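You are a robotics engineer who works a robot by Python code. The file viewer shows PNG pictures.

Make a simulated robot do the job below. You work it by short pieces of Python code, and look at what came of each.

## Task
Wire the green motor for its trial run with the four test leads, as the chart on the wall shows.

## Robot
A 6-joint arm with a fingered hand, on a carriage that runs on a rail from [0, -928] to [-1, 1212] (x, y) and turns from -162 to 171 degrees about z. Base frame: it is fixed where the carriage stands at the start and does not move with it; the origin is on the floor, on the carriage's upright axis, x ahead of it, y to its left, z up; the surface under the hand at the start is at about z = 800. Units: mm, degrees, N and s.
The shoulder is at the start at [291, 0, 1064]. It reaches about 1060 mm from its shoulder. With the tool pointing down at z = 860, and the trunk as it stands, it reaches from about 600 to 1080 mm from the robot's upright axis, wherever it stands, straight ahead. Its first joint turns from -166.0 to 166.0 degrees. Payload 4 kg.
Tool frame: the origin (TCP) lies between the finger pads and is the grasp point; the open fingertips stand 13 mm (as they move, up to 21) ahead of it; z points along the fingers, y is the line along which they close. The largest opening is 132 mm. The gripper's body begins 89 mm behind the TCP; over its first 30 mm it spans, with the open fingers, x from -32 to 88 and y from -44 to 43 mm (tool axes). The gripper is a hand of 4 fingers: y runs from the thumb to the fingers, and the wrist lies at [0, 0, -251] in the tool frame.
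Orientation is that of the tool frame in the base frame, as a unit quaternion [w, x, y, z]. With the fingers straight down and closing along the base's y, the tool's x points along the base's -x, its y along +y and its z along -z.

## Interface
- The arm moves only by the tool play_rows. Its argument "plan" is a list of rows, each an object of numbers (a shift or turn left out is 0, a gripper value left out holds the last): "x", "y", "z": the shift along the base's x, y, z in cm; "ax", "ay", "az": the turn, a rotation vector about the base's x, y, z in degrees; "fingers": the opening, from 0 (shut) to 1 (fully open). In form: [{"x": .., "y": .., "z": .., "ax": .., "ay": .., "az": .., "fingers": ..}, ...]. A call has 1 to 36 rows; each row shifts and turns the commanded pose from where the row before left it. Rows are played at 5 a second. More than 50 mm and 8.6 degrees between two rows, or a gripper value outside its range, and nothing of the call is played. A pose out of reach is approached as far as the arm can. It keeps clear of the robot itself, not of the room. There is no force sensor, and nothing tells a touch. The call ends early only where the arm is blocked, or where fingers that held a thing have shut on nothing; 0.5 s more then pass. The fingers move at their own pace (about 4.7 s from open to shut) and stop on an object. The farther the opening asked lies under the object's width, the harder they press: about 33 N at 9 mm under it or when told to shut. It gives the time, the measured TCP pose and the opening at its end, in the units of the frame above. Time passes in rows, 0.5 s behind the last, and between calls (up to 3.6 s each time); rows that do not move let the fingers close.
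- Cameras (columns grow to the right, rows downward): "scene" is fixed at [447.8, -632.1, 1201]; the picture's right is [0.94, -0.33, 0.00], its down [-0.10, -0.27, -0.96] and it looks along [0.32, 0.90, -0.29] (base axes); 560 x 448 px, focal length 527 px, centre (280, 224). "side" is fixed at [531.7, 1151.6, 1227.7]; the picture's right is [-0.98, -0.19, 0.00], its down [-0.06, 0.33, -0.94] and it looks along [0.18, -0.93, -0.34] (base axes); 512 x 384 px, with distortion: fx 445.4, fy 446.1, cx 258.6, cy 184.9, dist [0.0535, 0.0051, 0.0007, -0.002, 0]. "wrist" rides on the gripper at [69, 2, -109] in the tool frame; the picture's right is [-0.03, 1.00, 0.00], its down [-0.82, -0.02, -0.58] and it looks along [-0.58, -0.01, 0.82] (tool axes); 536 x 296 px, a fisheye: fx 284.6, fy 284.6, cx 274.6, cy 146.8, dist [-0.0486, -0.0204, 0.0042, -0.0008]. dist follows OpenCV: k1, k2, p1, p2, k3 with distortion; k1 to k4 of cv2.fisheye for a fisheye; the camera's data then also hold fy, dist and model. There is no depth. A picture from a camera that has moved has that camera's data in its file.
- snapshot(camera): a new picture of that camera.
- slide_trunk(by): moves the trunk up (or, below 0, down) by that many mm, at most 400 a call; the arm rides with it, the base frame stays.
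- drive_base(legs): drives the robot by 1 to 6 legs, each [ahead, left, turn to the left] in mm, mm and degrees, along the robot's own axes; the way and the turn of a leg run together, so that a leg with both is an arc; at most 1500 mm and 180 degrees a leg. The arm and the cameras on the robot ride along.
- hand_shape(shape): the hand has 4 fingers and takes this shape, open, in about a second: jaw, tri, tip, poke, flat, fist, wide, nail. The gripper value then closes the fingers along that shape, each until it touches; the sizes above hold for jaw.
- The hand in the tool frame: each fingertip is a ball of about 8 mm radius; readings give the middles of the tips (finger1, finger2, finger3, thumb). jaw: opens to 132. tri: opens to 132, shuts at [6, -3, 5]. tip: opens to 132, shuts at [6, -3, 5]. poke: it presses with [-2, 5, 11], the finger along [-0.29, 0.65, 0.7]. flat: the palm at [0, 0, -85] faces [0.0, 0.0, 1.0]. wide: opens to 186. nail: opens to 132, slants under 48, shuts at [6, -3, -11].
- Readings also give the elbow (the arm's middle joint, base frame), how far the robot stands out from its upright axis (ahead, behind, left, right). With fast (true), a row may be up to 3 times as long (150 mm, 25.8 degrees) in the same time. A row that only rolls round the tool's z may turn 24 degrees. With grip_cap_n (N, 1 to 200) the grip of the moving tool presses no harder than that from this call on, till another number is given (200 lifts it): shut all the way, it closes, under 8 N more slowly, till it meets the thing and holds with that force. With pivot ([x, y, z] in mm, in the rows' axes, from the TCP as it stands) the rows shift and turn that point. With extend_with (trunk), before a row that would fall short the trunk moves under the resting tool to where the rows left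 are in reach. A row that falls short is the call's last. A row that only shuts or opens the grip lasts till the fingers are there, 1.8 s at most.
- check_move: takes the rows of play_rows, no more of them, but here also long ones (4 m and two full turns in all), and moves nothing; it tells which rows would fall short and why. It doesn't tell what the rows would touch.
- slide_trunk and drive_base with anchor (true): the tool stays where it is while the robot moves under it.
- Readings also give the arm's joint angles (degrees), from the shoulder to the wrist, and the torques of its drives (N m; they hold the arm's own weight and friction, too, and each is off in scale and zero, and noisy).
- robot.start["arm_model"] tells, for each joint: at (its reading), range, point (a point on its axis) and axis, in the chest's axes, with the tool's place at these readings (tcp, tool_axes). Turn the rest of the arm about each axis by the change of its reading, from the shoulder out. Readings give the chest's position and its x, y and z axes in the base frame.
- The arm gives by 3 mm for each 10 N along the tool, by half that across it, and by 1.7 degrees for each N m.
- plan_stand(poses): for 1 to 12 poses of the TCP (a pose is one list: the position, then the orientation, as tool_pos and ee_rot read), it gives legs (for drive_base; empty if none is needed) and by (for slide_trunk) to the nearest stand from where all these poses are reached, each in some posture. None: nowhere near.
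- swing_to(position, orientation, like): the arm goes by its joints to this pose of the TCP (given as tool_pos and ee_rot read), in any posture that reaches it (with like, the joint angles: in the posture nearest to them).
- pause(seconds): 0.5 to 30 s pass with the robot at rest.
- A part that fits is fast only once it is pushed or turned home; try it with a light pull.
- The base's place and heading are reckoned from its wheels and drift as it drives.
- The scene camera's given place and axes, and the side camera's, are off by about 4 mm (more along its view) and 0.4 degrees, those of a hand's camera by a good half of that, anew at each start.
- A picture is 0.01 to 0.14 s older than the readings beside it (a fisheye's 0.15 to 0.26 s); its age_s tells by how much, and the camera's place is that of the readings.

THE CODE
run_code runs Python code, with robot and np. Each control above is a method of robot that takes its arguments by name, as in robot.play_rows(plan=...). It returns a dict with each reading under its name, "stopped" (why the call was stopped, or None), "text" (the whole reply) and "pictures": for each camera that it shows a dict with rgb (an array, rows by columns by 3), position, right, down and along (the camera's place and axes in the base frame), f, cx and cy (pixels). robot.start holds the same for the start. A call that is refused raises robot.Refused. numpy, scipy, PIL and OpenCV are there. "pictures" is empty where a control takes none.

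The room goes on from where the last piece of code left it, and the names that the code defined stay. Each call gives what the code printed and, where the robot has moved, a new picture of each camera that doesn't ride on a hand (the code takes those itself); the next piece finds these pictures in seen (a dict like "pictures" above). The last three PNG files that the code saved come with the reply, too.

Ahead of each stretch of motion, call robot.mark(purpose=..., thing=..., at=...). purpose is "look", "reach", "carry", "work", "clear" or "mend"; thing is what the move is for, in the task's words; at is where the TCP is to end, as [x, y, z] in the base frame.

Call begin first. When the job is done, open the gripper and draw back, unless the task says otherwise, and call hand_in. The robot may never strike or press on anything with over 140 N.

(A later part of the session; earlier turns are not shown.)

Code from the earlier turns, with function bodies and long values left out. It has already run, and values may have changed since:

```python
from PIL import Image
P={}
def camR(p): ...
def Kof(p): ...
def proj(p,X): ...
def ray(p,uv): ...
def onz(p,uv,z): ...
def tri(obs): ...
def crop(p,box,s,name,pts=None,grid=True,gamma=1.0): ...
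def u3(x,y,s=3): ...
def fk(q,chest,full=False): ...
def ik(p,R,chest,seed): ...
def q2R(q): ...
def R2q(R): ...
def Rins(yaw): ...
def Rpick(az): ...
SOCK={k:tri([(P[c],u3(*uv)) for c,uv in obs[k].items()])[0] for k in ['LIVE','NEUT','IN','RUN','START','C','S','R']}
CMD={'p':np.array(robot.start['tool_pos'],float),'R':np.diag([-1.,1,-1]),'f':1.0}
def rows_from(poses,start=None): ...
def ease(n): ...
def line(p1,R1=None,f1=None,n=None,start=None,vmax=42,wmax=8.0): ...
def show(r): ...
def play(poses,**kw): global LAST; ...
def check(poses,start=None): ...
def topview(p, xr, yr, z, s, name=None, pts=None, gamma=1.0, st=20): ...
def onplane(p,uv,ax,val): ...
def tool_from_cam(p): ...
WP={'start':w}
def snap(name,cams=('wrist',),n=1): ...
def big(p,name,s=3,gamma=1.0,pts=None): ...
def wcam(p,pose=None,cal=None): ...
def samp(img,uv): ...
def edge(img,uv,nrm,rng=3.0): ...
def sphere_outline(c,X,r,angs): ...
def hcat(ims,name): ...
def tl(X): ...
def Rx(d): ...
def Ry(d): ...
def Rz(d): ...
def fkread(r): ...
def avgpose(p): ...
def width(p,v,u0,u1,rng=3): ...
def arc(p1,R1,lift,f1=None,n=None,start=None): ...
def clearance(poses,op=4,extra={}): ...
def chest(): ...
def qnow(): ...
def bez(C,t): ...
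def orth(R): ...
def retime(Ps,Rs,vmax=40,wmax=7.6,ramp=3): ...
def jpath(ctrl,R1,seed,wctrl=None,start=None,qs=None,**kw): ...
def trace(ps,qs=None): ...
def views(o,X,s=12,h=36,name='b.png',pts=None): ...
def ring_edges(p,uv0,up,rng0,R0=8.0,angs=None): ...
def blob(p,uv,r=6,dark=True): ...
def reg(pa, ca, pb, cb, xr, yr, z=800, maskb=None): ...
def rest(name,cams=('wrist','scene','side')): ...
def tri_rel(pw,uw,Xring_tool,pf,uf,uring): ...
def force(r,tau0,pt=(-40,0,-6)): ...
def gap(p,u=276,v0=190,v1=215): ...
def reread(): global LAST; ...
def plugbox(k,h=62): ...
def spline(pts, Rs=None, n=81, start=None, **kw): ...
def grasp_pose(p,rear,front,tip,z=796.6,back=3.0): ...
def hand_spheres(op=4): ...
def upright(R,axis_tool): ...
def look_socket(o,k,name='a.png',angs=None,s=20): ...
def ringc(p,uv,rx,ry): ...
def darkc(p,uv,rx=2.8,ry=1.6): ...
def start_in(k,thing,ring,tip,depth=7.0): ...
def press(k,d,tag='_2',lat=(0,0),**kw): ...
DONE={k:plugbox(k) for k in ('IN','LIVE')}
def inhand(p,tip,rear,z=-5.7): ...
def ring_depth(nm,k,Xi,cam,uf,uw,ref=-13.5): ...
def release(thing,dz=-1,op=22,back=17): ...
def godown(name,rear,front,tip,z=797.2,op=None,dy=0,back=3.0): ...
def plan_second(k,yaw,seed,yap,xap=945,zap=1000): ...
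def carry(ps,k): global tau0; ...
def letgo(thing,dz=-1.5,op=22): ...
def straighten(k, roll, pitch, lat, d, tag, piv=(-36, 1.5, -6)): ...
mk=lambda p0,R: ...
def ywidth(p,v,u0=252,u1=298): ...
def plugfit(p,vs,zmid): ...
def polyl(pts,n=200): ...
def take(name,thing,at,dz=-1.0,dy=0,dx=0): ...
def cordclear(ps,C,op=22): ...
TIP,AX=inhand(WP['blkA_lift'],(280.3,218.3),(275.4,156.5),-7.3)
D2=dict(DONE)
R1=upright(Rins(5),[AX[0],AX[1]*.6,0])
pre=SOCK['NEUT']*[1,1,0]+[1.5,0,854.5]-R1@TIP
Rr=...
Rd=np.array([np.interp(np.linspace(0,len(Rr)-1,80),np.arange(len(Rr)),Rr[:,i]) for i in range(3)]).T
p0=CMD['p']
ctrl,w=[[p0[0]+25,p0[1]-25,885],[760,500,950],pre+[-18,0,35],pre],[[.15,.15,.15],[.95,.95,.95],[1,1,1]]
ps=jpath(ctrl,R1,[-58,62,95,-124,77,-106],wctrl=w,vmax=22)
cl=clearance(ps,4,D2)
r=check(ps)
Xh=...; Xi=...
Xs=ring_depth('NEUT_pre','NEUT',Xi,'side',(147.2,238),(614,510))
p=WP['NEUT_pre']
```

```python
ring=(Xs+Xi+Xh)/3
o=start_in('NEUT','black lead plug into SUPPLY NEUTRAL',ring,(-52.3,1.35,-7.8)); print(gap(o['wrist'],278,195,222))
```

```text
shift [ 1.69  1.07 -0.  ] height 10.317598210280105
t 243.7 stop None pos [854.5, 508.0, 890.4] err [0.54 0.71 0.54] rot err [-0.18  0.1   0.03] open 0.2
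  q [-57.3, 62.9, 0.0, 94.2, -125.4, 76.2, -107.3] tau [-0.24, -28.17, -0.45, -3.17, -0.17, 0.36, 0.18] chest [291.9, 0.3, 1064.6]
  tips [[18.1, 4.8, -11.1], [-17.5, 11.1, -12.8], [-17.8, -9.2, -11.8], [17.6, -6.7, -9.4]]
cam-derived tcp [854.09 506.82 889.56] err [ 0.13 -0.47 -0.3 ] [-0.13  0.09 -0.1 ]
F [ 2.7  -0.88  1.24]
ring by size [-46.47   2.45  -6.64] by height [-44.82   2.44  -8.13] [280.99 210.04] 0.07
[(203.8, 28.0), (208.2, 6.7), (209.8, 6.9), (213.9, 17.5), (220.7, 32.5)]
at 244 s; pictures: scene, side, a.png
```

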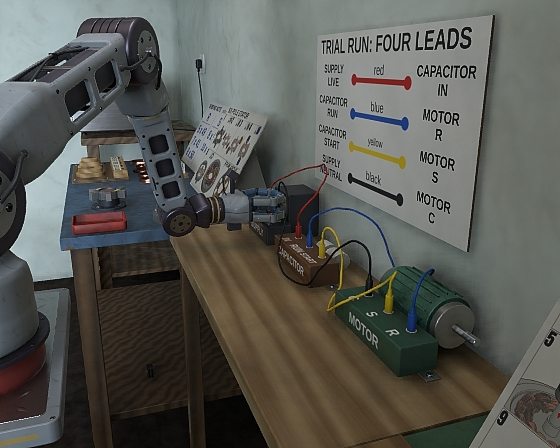

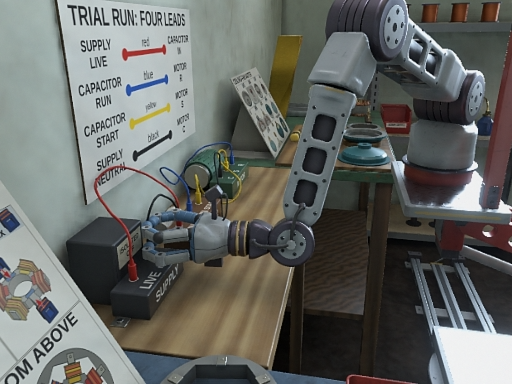

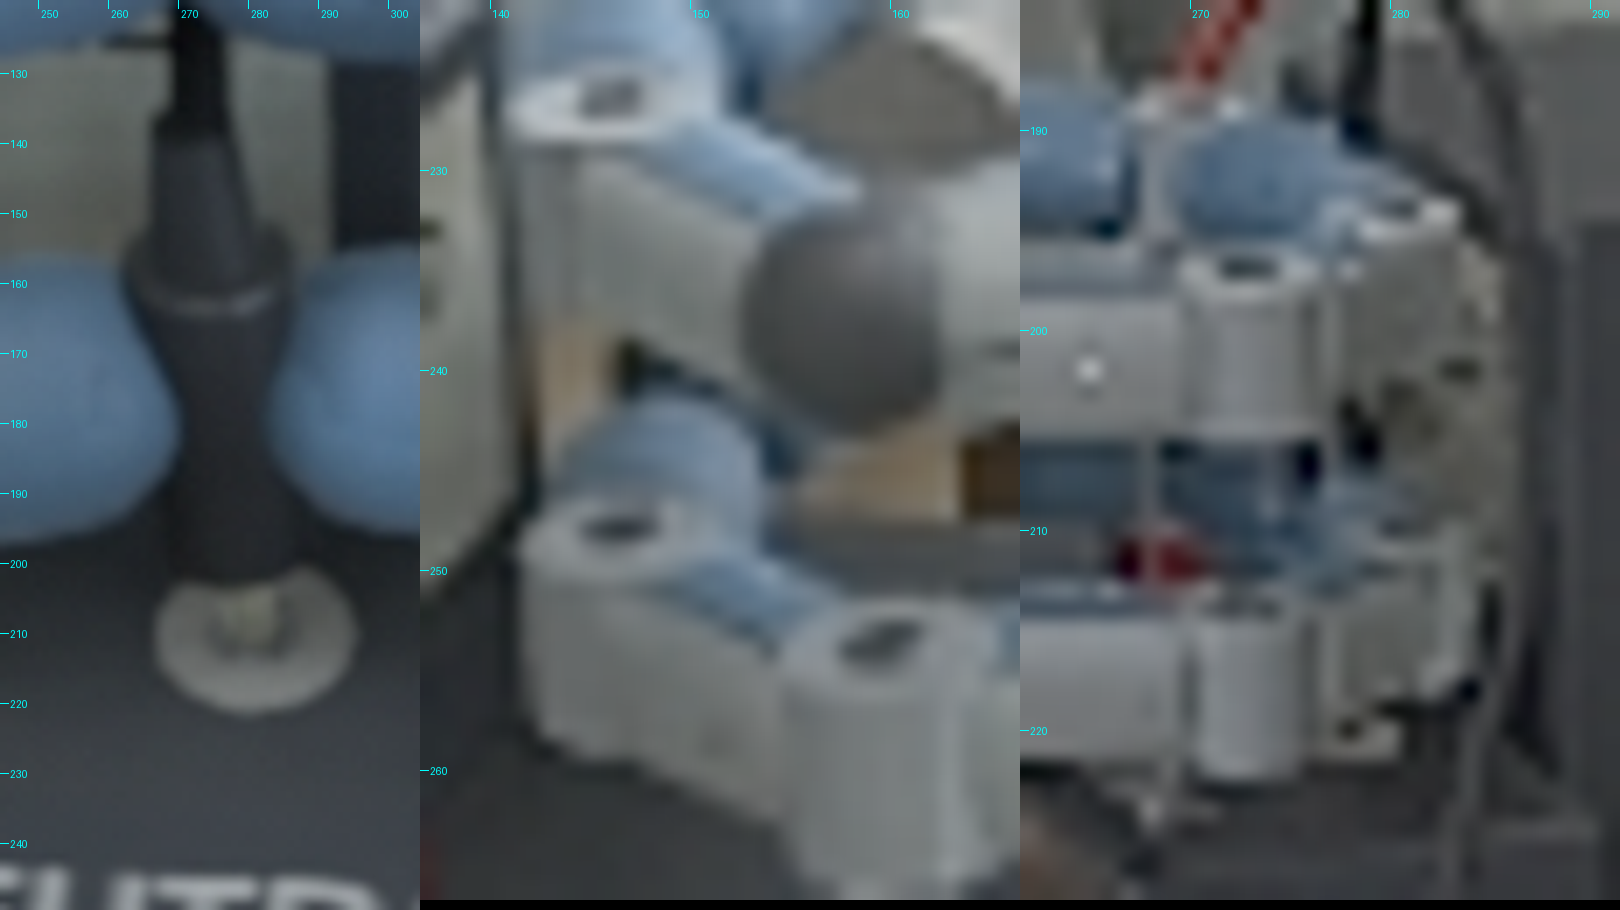

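```python
F=press('NEUT',17.5,lat=(1.1,0),grip_cap_n=22)
```

```text
t 245.9 stop None pos [854.2, 508.8, 877.9] err [0.14 2.61 5.56] rot err [-0.01  0.02  0.03] open 0.2
  q [-57.2, 64.4, 0.0, 93.5, -125.7, 76.7, -106.5] tau [-0.8, -19.71, 0.0, -0.43, 0.2, -2.65, 0.16] chest [291.4, 0.0, 1064.8]
  tips [[18.0, 5.1, -12.1], [-18.3, 10.6, -12.1], [-17.8, -9.2, -11.8], [17.6, -6.7, -9.4]]
cam-derived tcp [852.72 506.49 878.29] err [-1.33  0.29  5.95] [0.01 0.04 0.01]
F [16.48  1.16 -0.62] edges [(203.1, 40.0), (206.4, 31.9)]
at 246 s; pictures: scene, side, a.png
```

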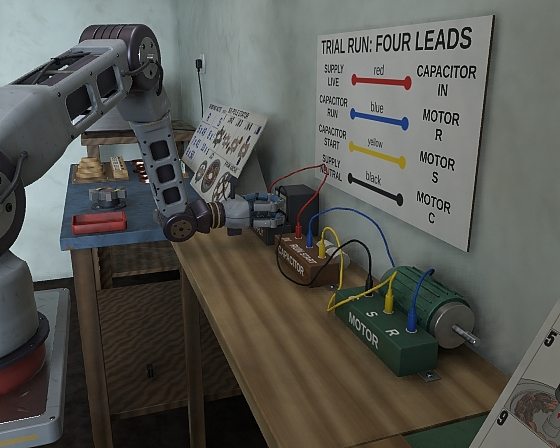

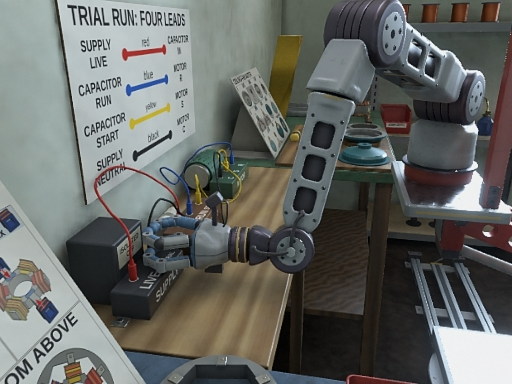

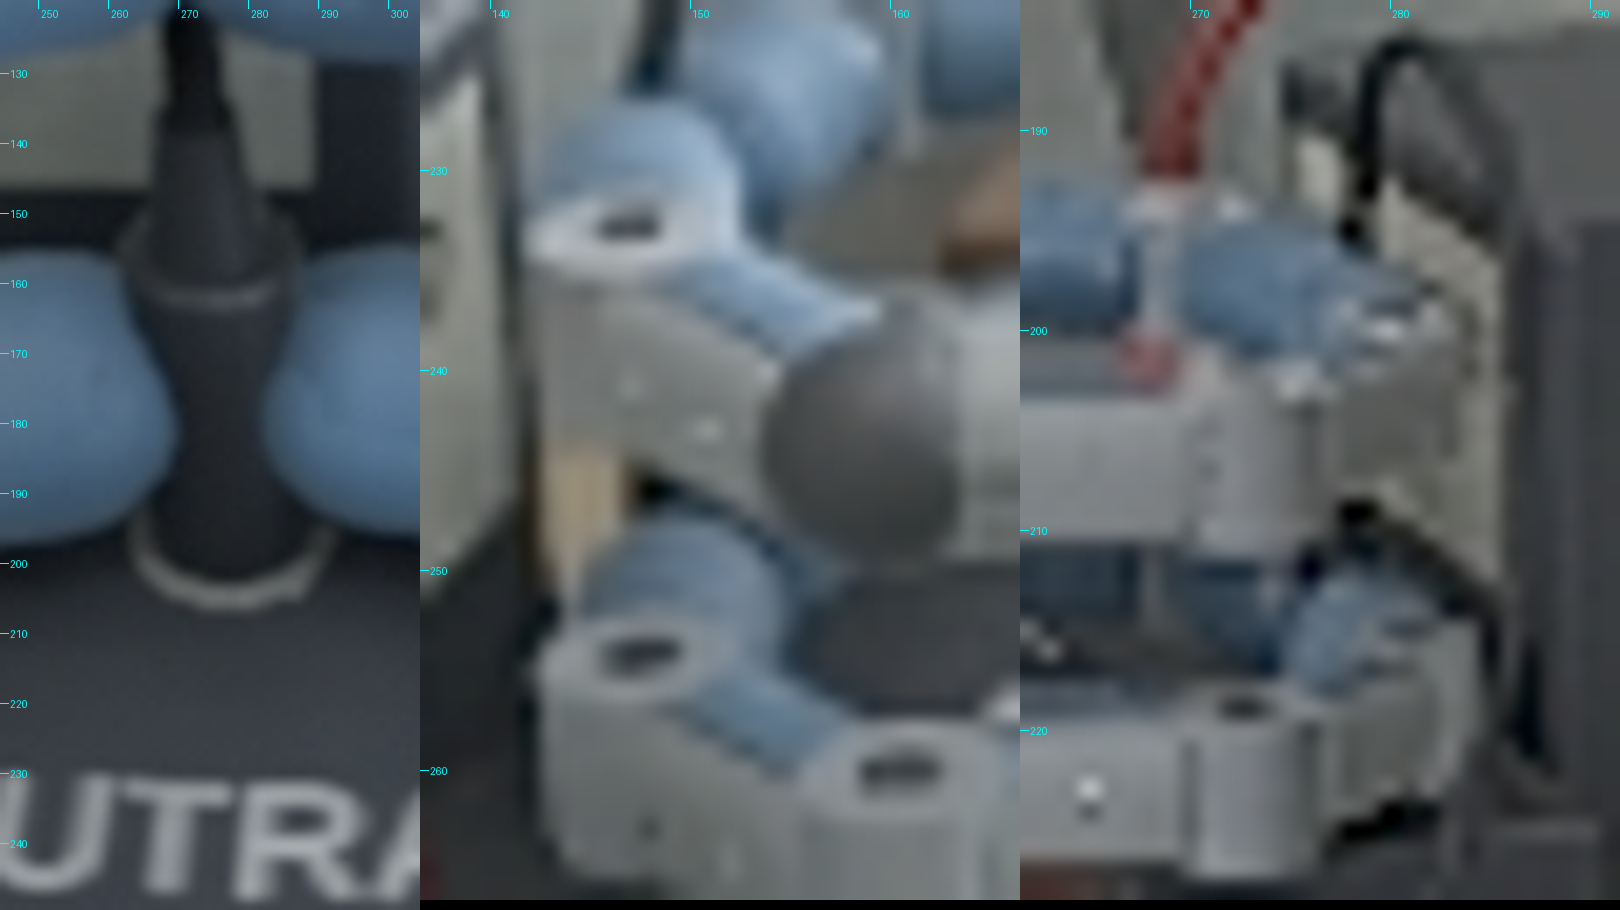

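```python
F=press('NEUT',-9.3,'_3')
```

```text
t 247.4 stop None pos [854.7, 507.1, 878.3] err [ 0.64  0.91 -3.34] rot err [-0.26  0.18 -0.05] open 0.2
  q [-57.3, 64.0, 0.0, 93.8, -125.6, 76.5, -106.7] tau [-0.01, -33.06, -0.22, -5.5, -0.63, 1.89, 0.08] chest [292.0, 0.5, 1064.4]
  tips [[18.0, 5.1, -12.1], [-18.3, 10.6, -12.1], [-17.8, -9.2, -11.8], [17.6, -6.7, -9.4]]
cam-derived tcp [853.68 506.02 879.03] err [-0.37 -0.17 -2.61] [-0.29  0.25 -0.05]
F [-4.01 -0.32  1.37] edges [(203.8, 35.7), (207.4, 29.7)]
at 248 s; pictures: scene, side, a.png
```

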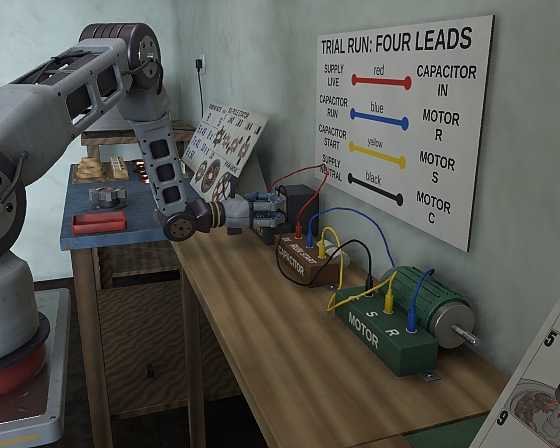

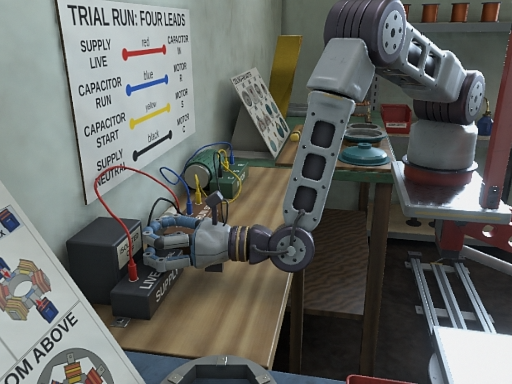

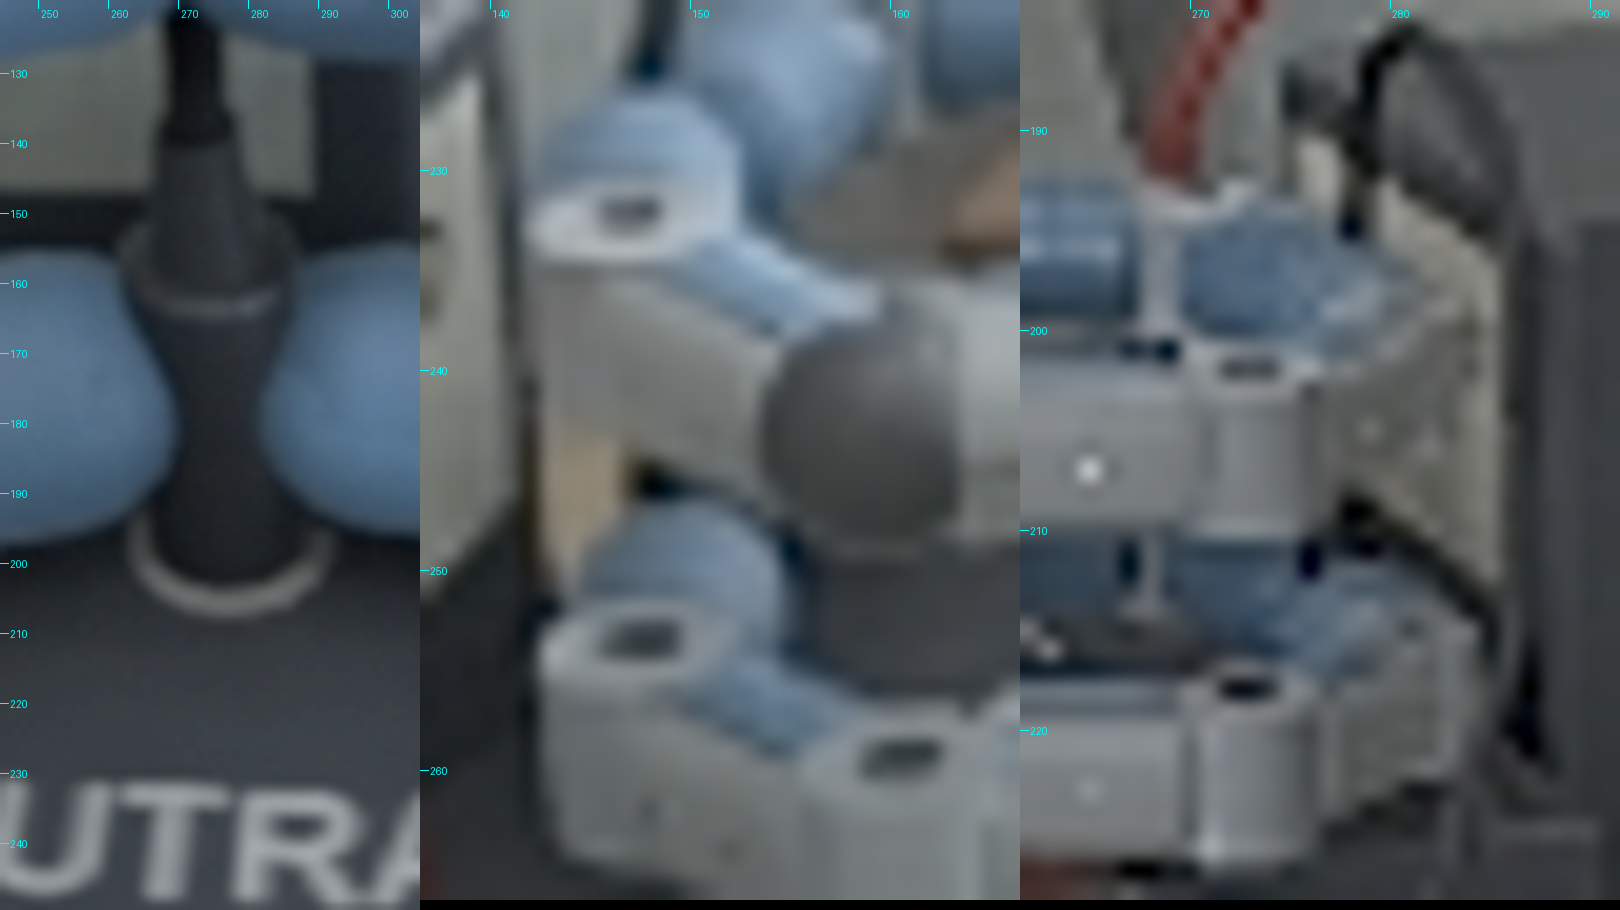

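```python
R=CMD['R']; p0=CMD['p']+[0,0,-2]; end=p0-R[:,2]*150+[0,0,95]
ts=np.linspace(0,1,12)[1:]; ts=ts*ts*(3-2*ts)
pts=[bez([p0,p0-R[:,2]*60+[0,0,12],p0-R[:,2]*115+[0,0,55],end],t) for t in ts]
ops=[22,22,22,22,22,30,38,46,54,62,70]
ps=[(p0,R,22/132)]*3+[(p,R,o_/132) for p,o_ in zip(pts,ops)]
DONE['NEUT']=plugbox('NEUT')
print([clearance([x],x[2]*132,DONE) for x in ps[3::3]])
r=check(ps)
if 'every row is in reach' in r['text']:
    robot.mark(purpose='clear',thing='black lead plug in SUPPLY NEUTRAL',at=end.tolist())
    play(ps); o=rest('final'); big(o['wrist'],'c.png')
    crop(o['scene'],(240,155,480,380),6,'a.png',gamma=.7); crop(o['side'],(85,130,265,325),7,'b.png',gamma=.7)
```

```text
[{'table': (22.7, 0), 'sup': (4.5, 0), 'cap': (26.3, 0), 'tall': (14.4, 0), 'IN': (58.0, 0), 'LIVE': (13.2, 0), 'INcord': (44.3, 0), 'NEUT': (2.4, 0)}, {'table': (49.9, 0), 'sup': (23.4, 0), 'cap': (46.1, 0), 'LIVE': (50.5, 0), 'NEUT': (37.7, 0)}, {}, {}]
every row is in reach
fingertips at the last pose, as now bent (base frame): [[694.0, 488.0, 992.0], [694.0, 484.0, 956.0], [692.0, 504.0, 956.0], [694.0, 500.0, 992.0]]
t 251.2 stop None pos [705.2, 495.1, 973.9] err [ 0.57  1.98 -0.74] rot err [-0.34  0.17  0.03] open 55.6
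  q [-71.0, 48.0, 0.0, 113.4, -112.8, 82.3, -106.0] tau [-0.34, -26.78, -0.83, -3.5, -0.51, 1.2, 0.06] chest [292.1, -1.2, 1063.9]
  tips [[18.5, 38.1, -2.0], [-18.5, 38.2, -2.9], [-18.1, -38.2, -2.0], [17.5, -37.8, -1.6]]
cam-derived tcp [702.77 493.07 972.46] err [-1.86 -0.05 -2.18] [-0.25  0.34 -0.05]
at 252 s; pictures: scene, side, c.png, a.png, b.png
```

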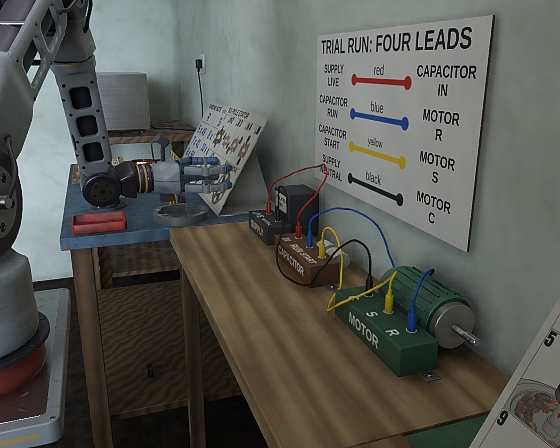

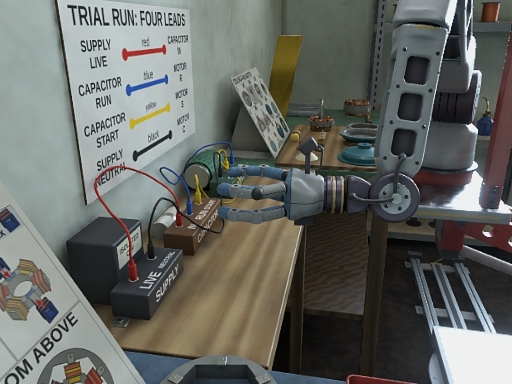

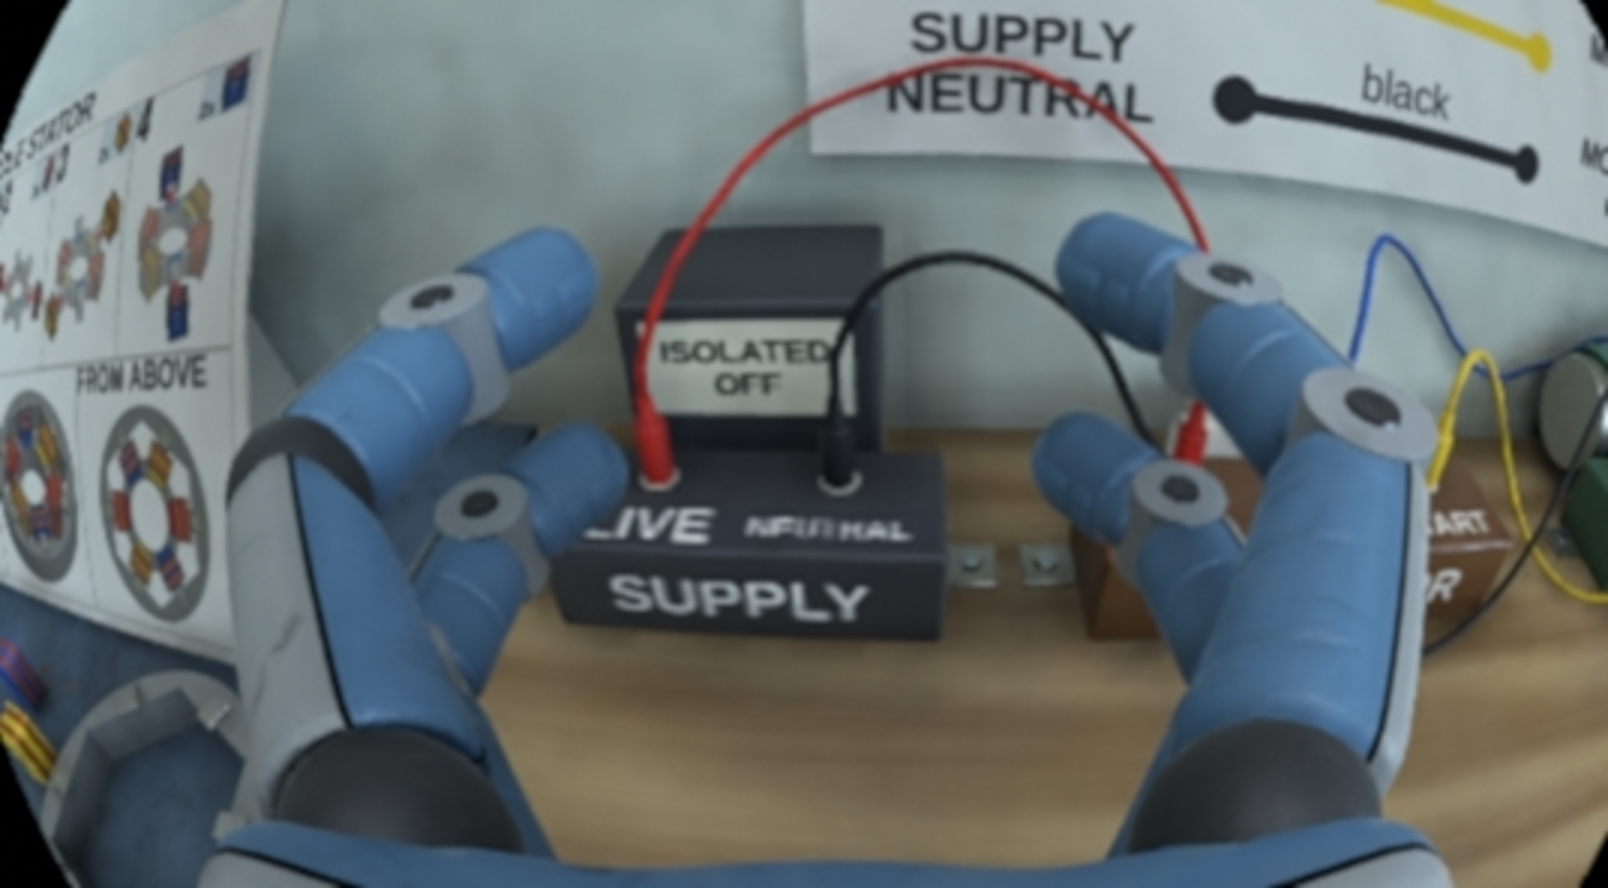

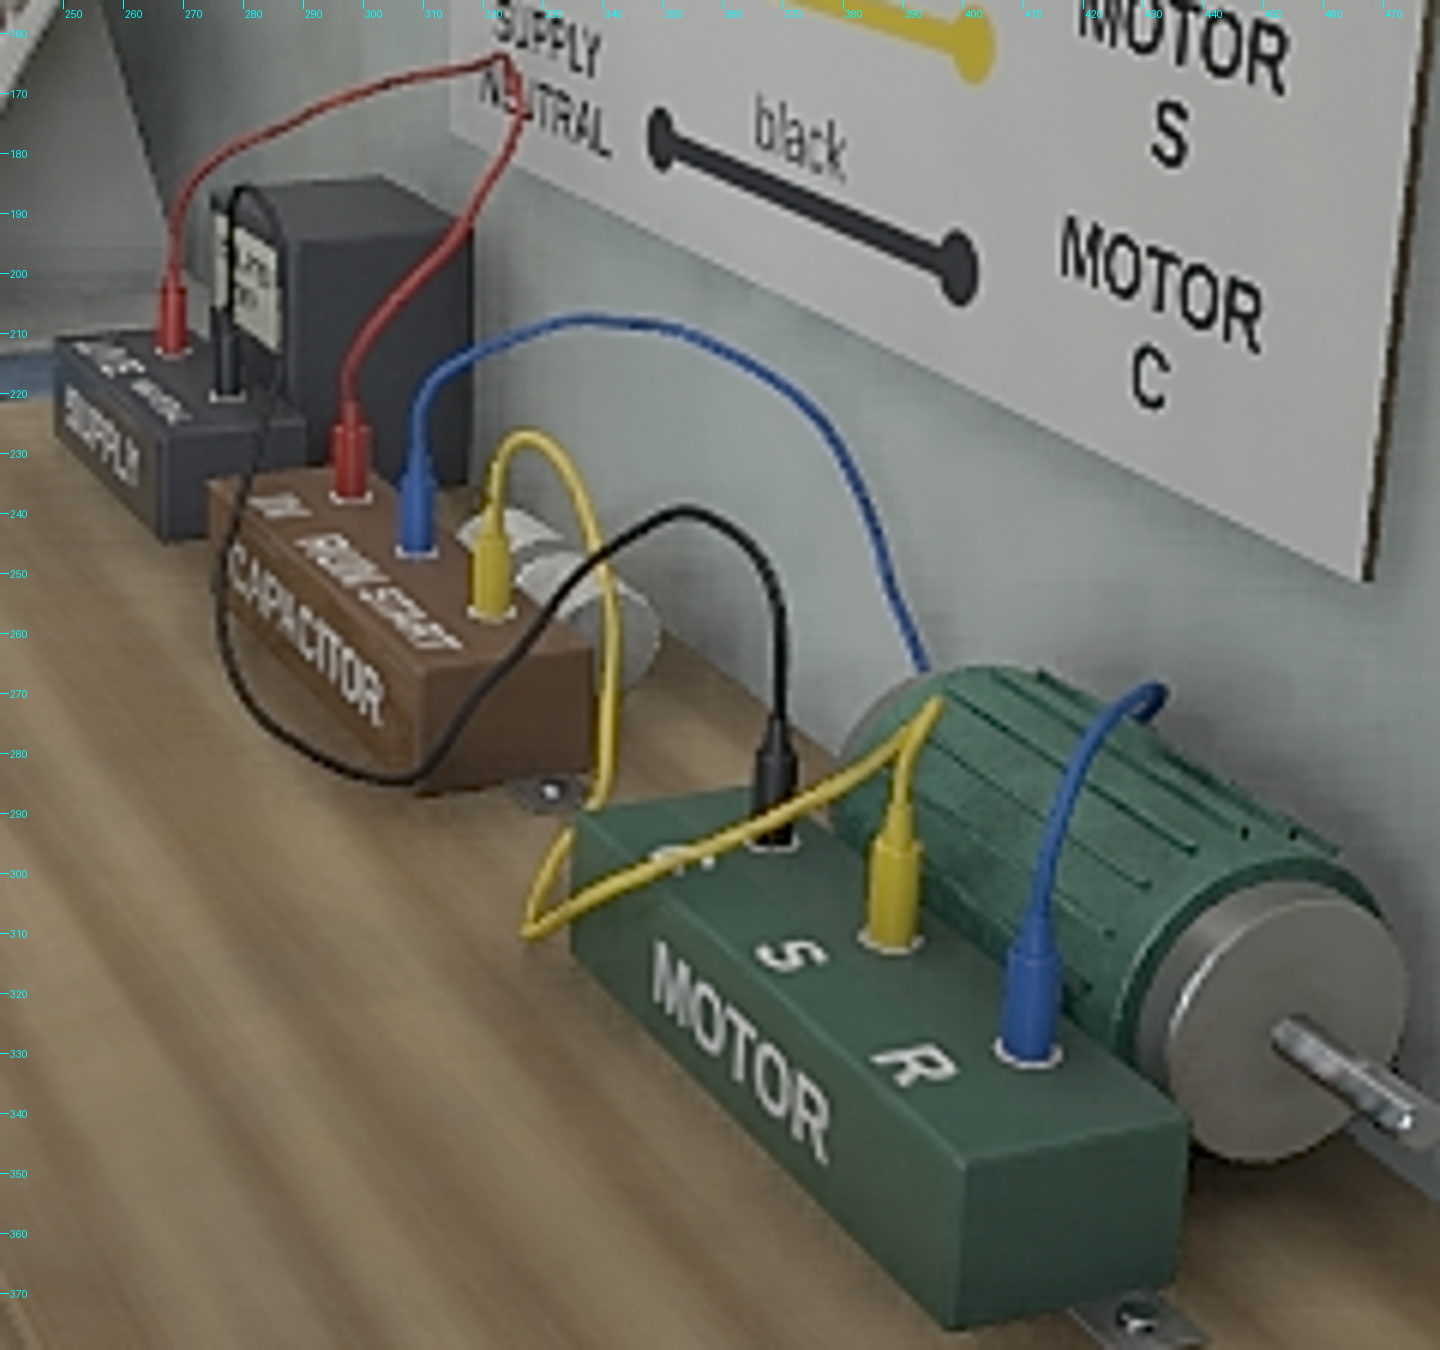

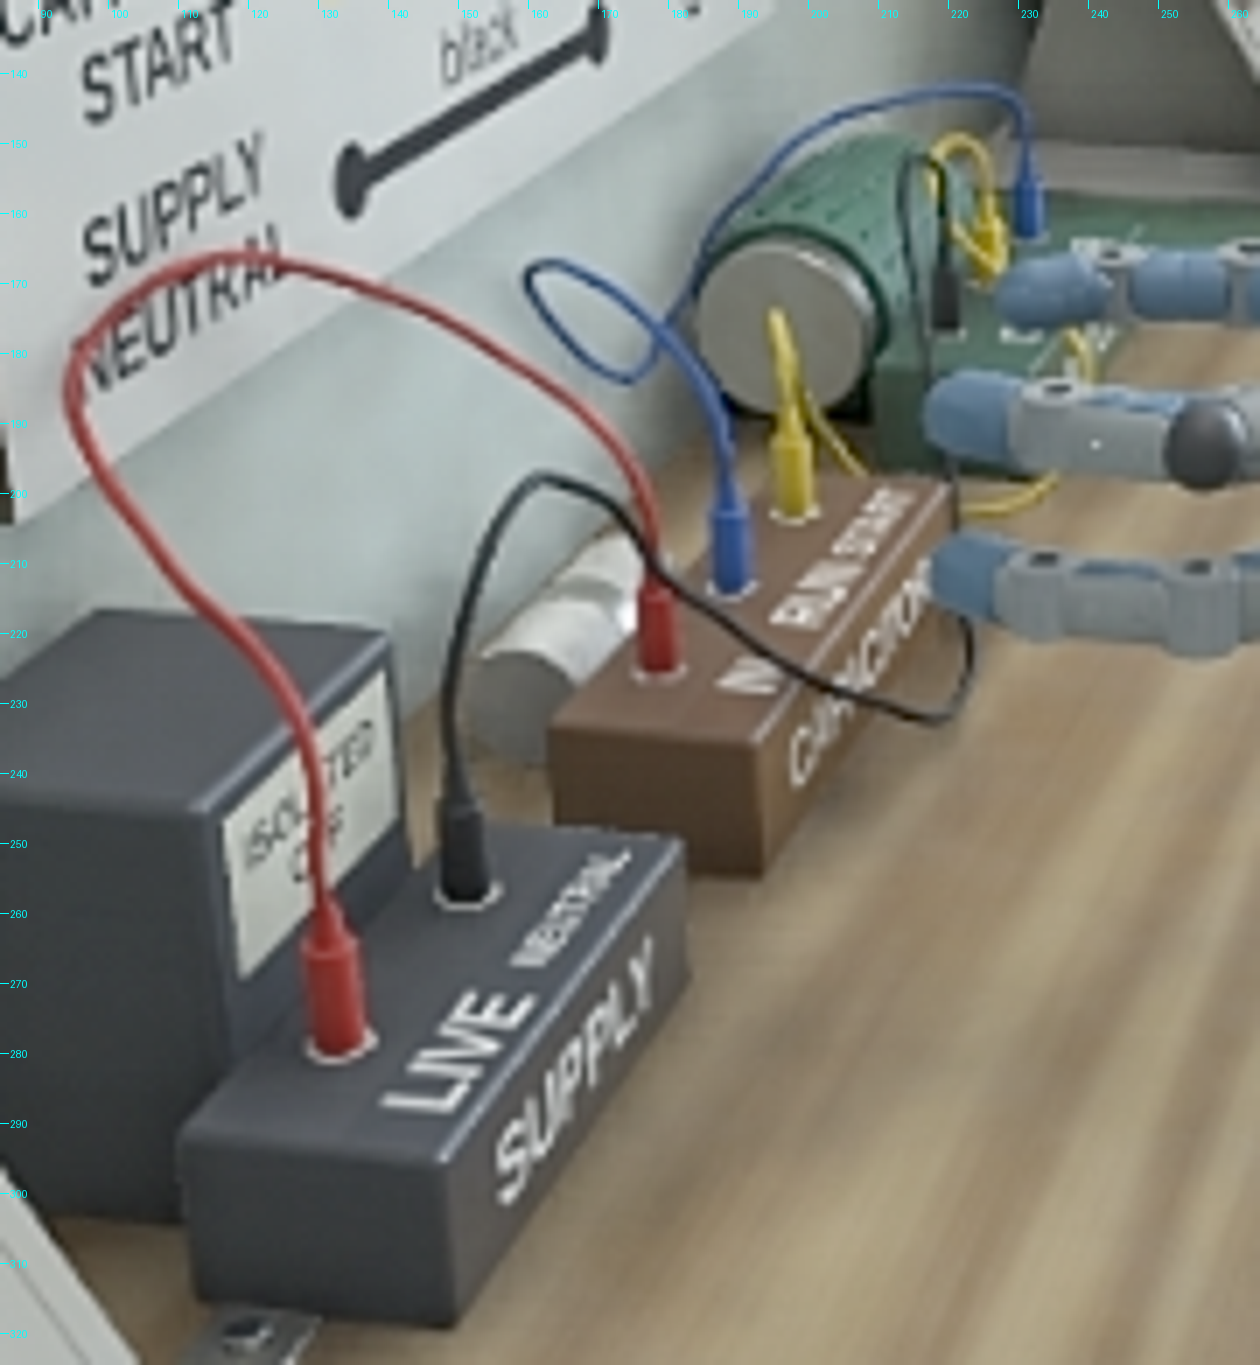

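```python
rows=[]
for cam in ('scene','side'):
    a=P[cam]['rgb'].astype(float); b=WP['final_'+cam]['rgb'].astype(float); b*=np.median(a.mean(2)/np.maximum(b.mean(2),1))
    d=np.clip(np.abs(a-b)*4,0,255)
    r_=np.concatenate([a,np.clip(b,0,255),d],1).astype(np.uint8); rows.append(np.pad(r_,((0,0),(0,1680-r_.shape[1]),(0,0))))
Image.fromarray(np.concatenate(rows,0)).save('a.png')
crop(WP['final_scene'],(305,10,500,255),4,'b.png',gamma=.8)
```

```text
at 252 s; pictures: a.png, b.png
```

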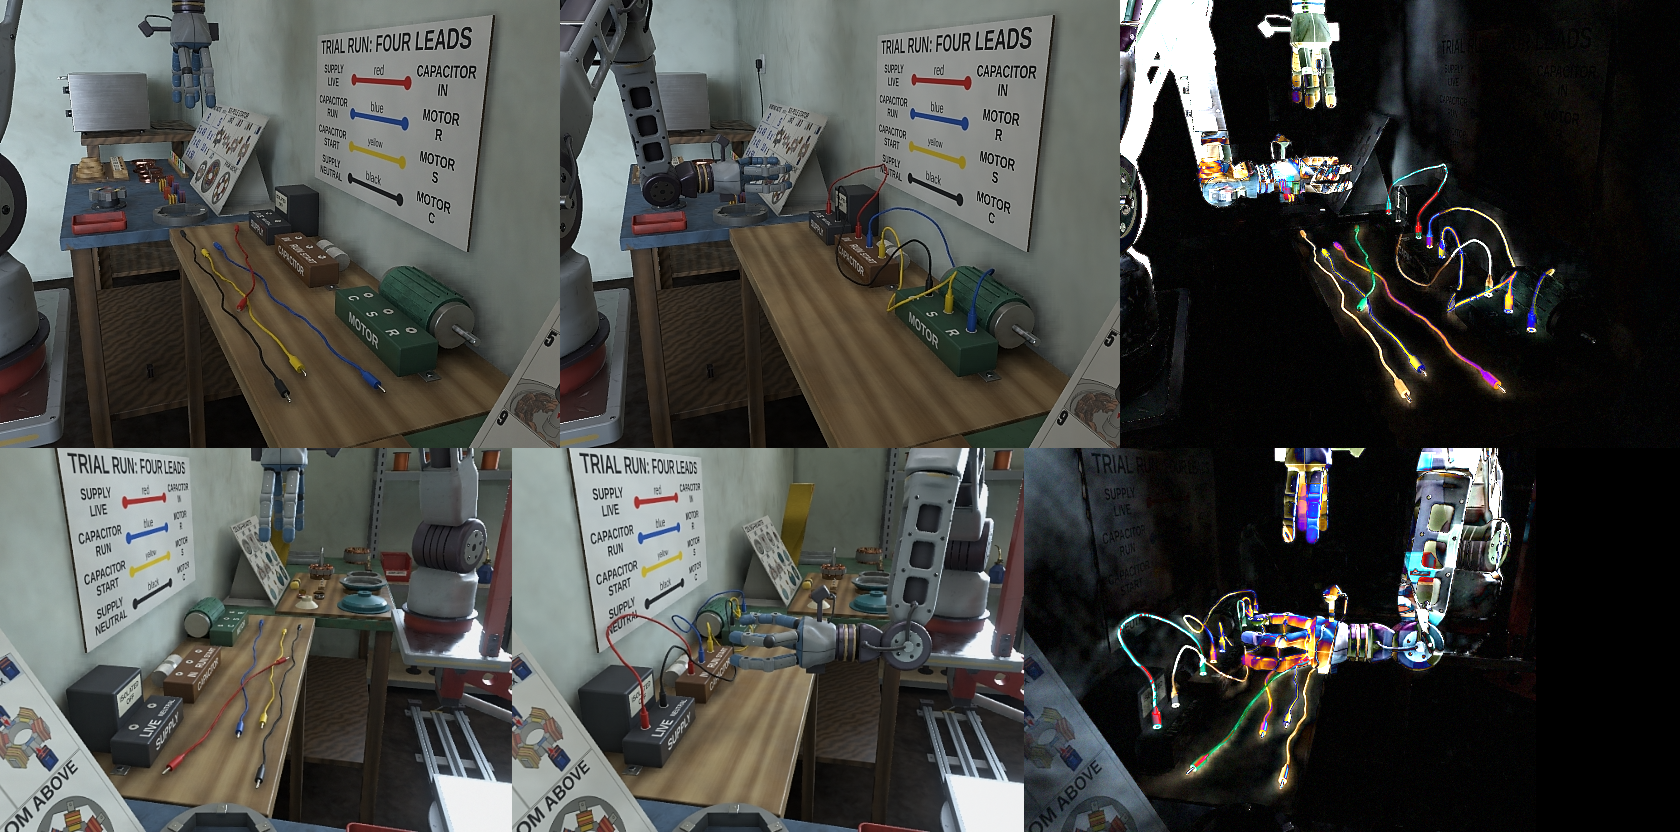

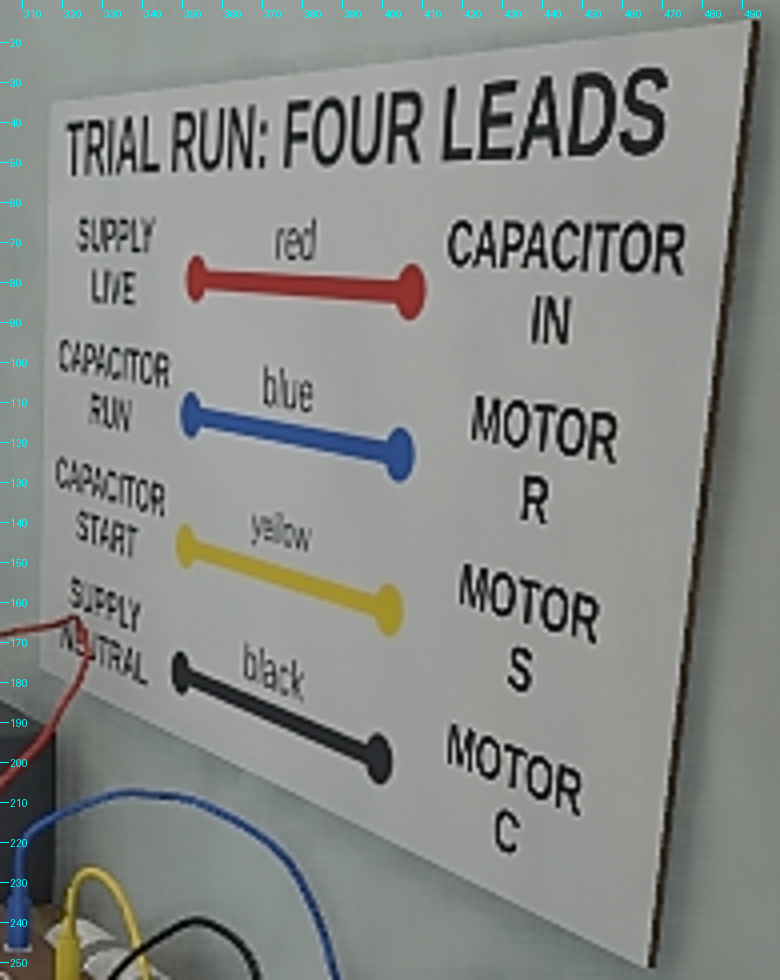

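Request:
hand_in()

```text
Handed in.
```

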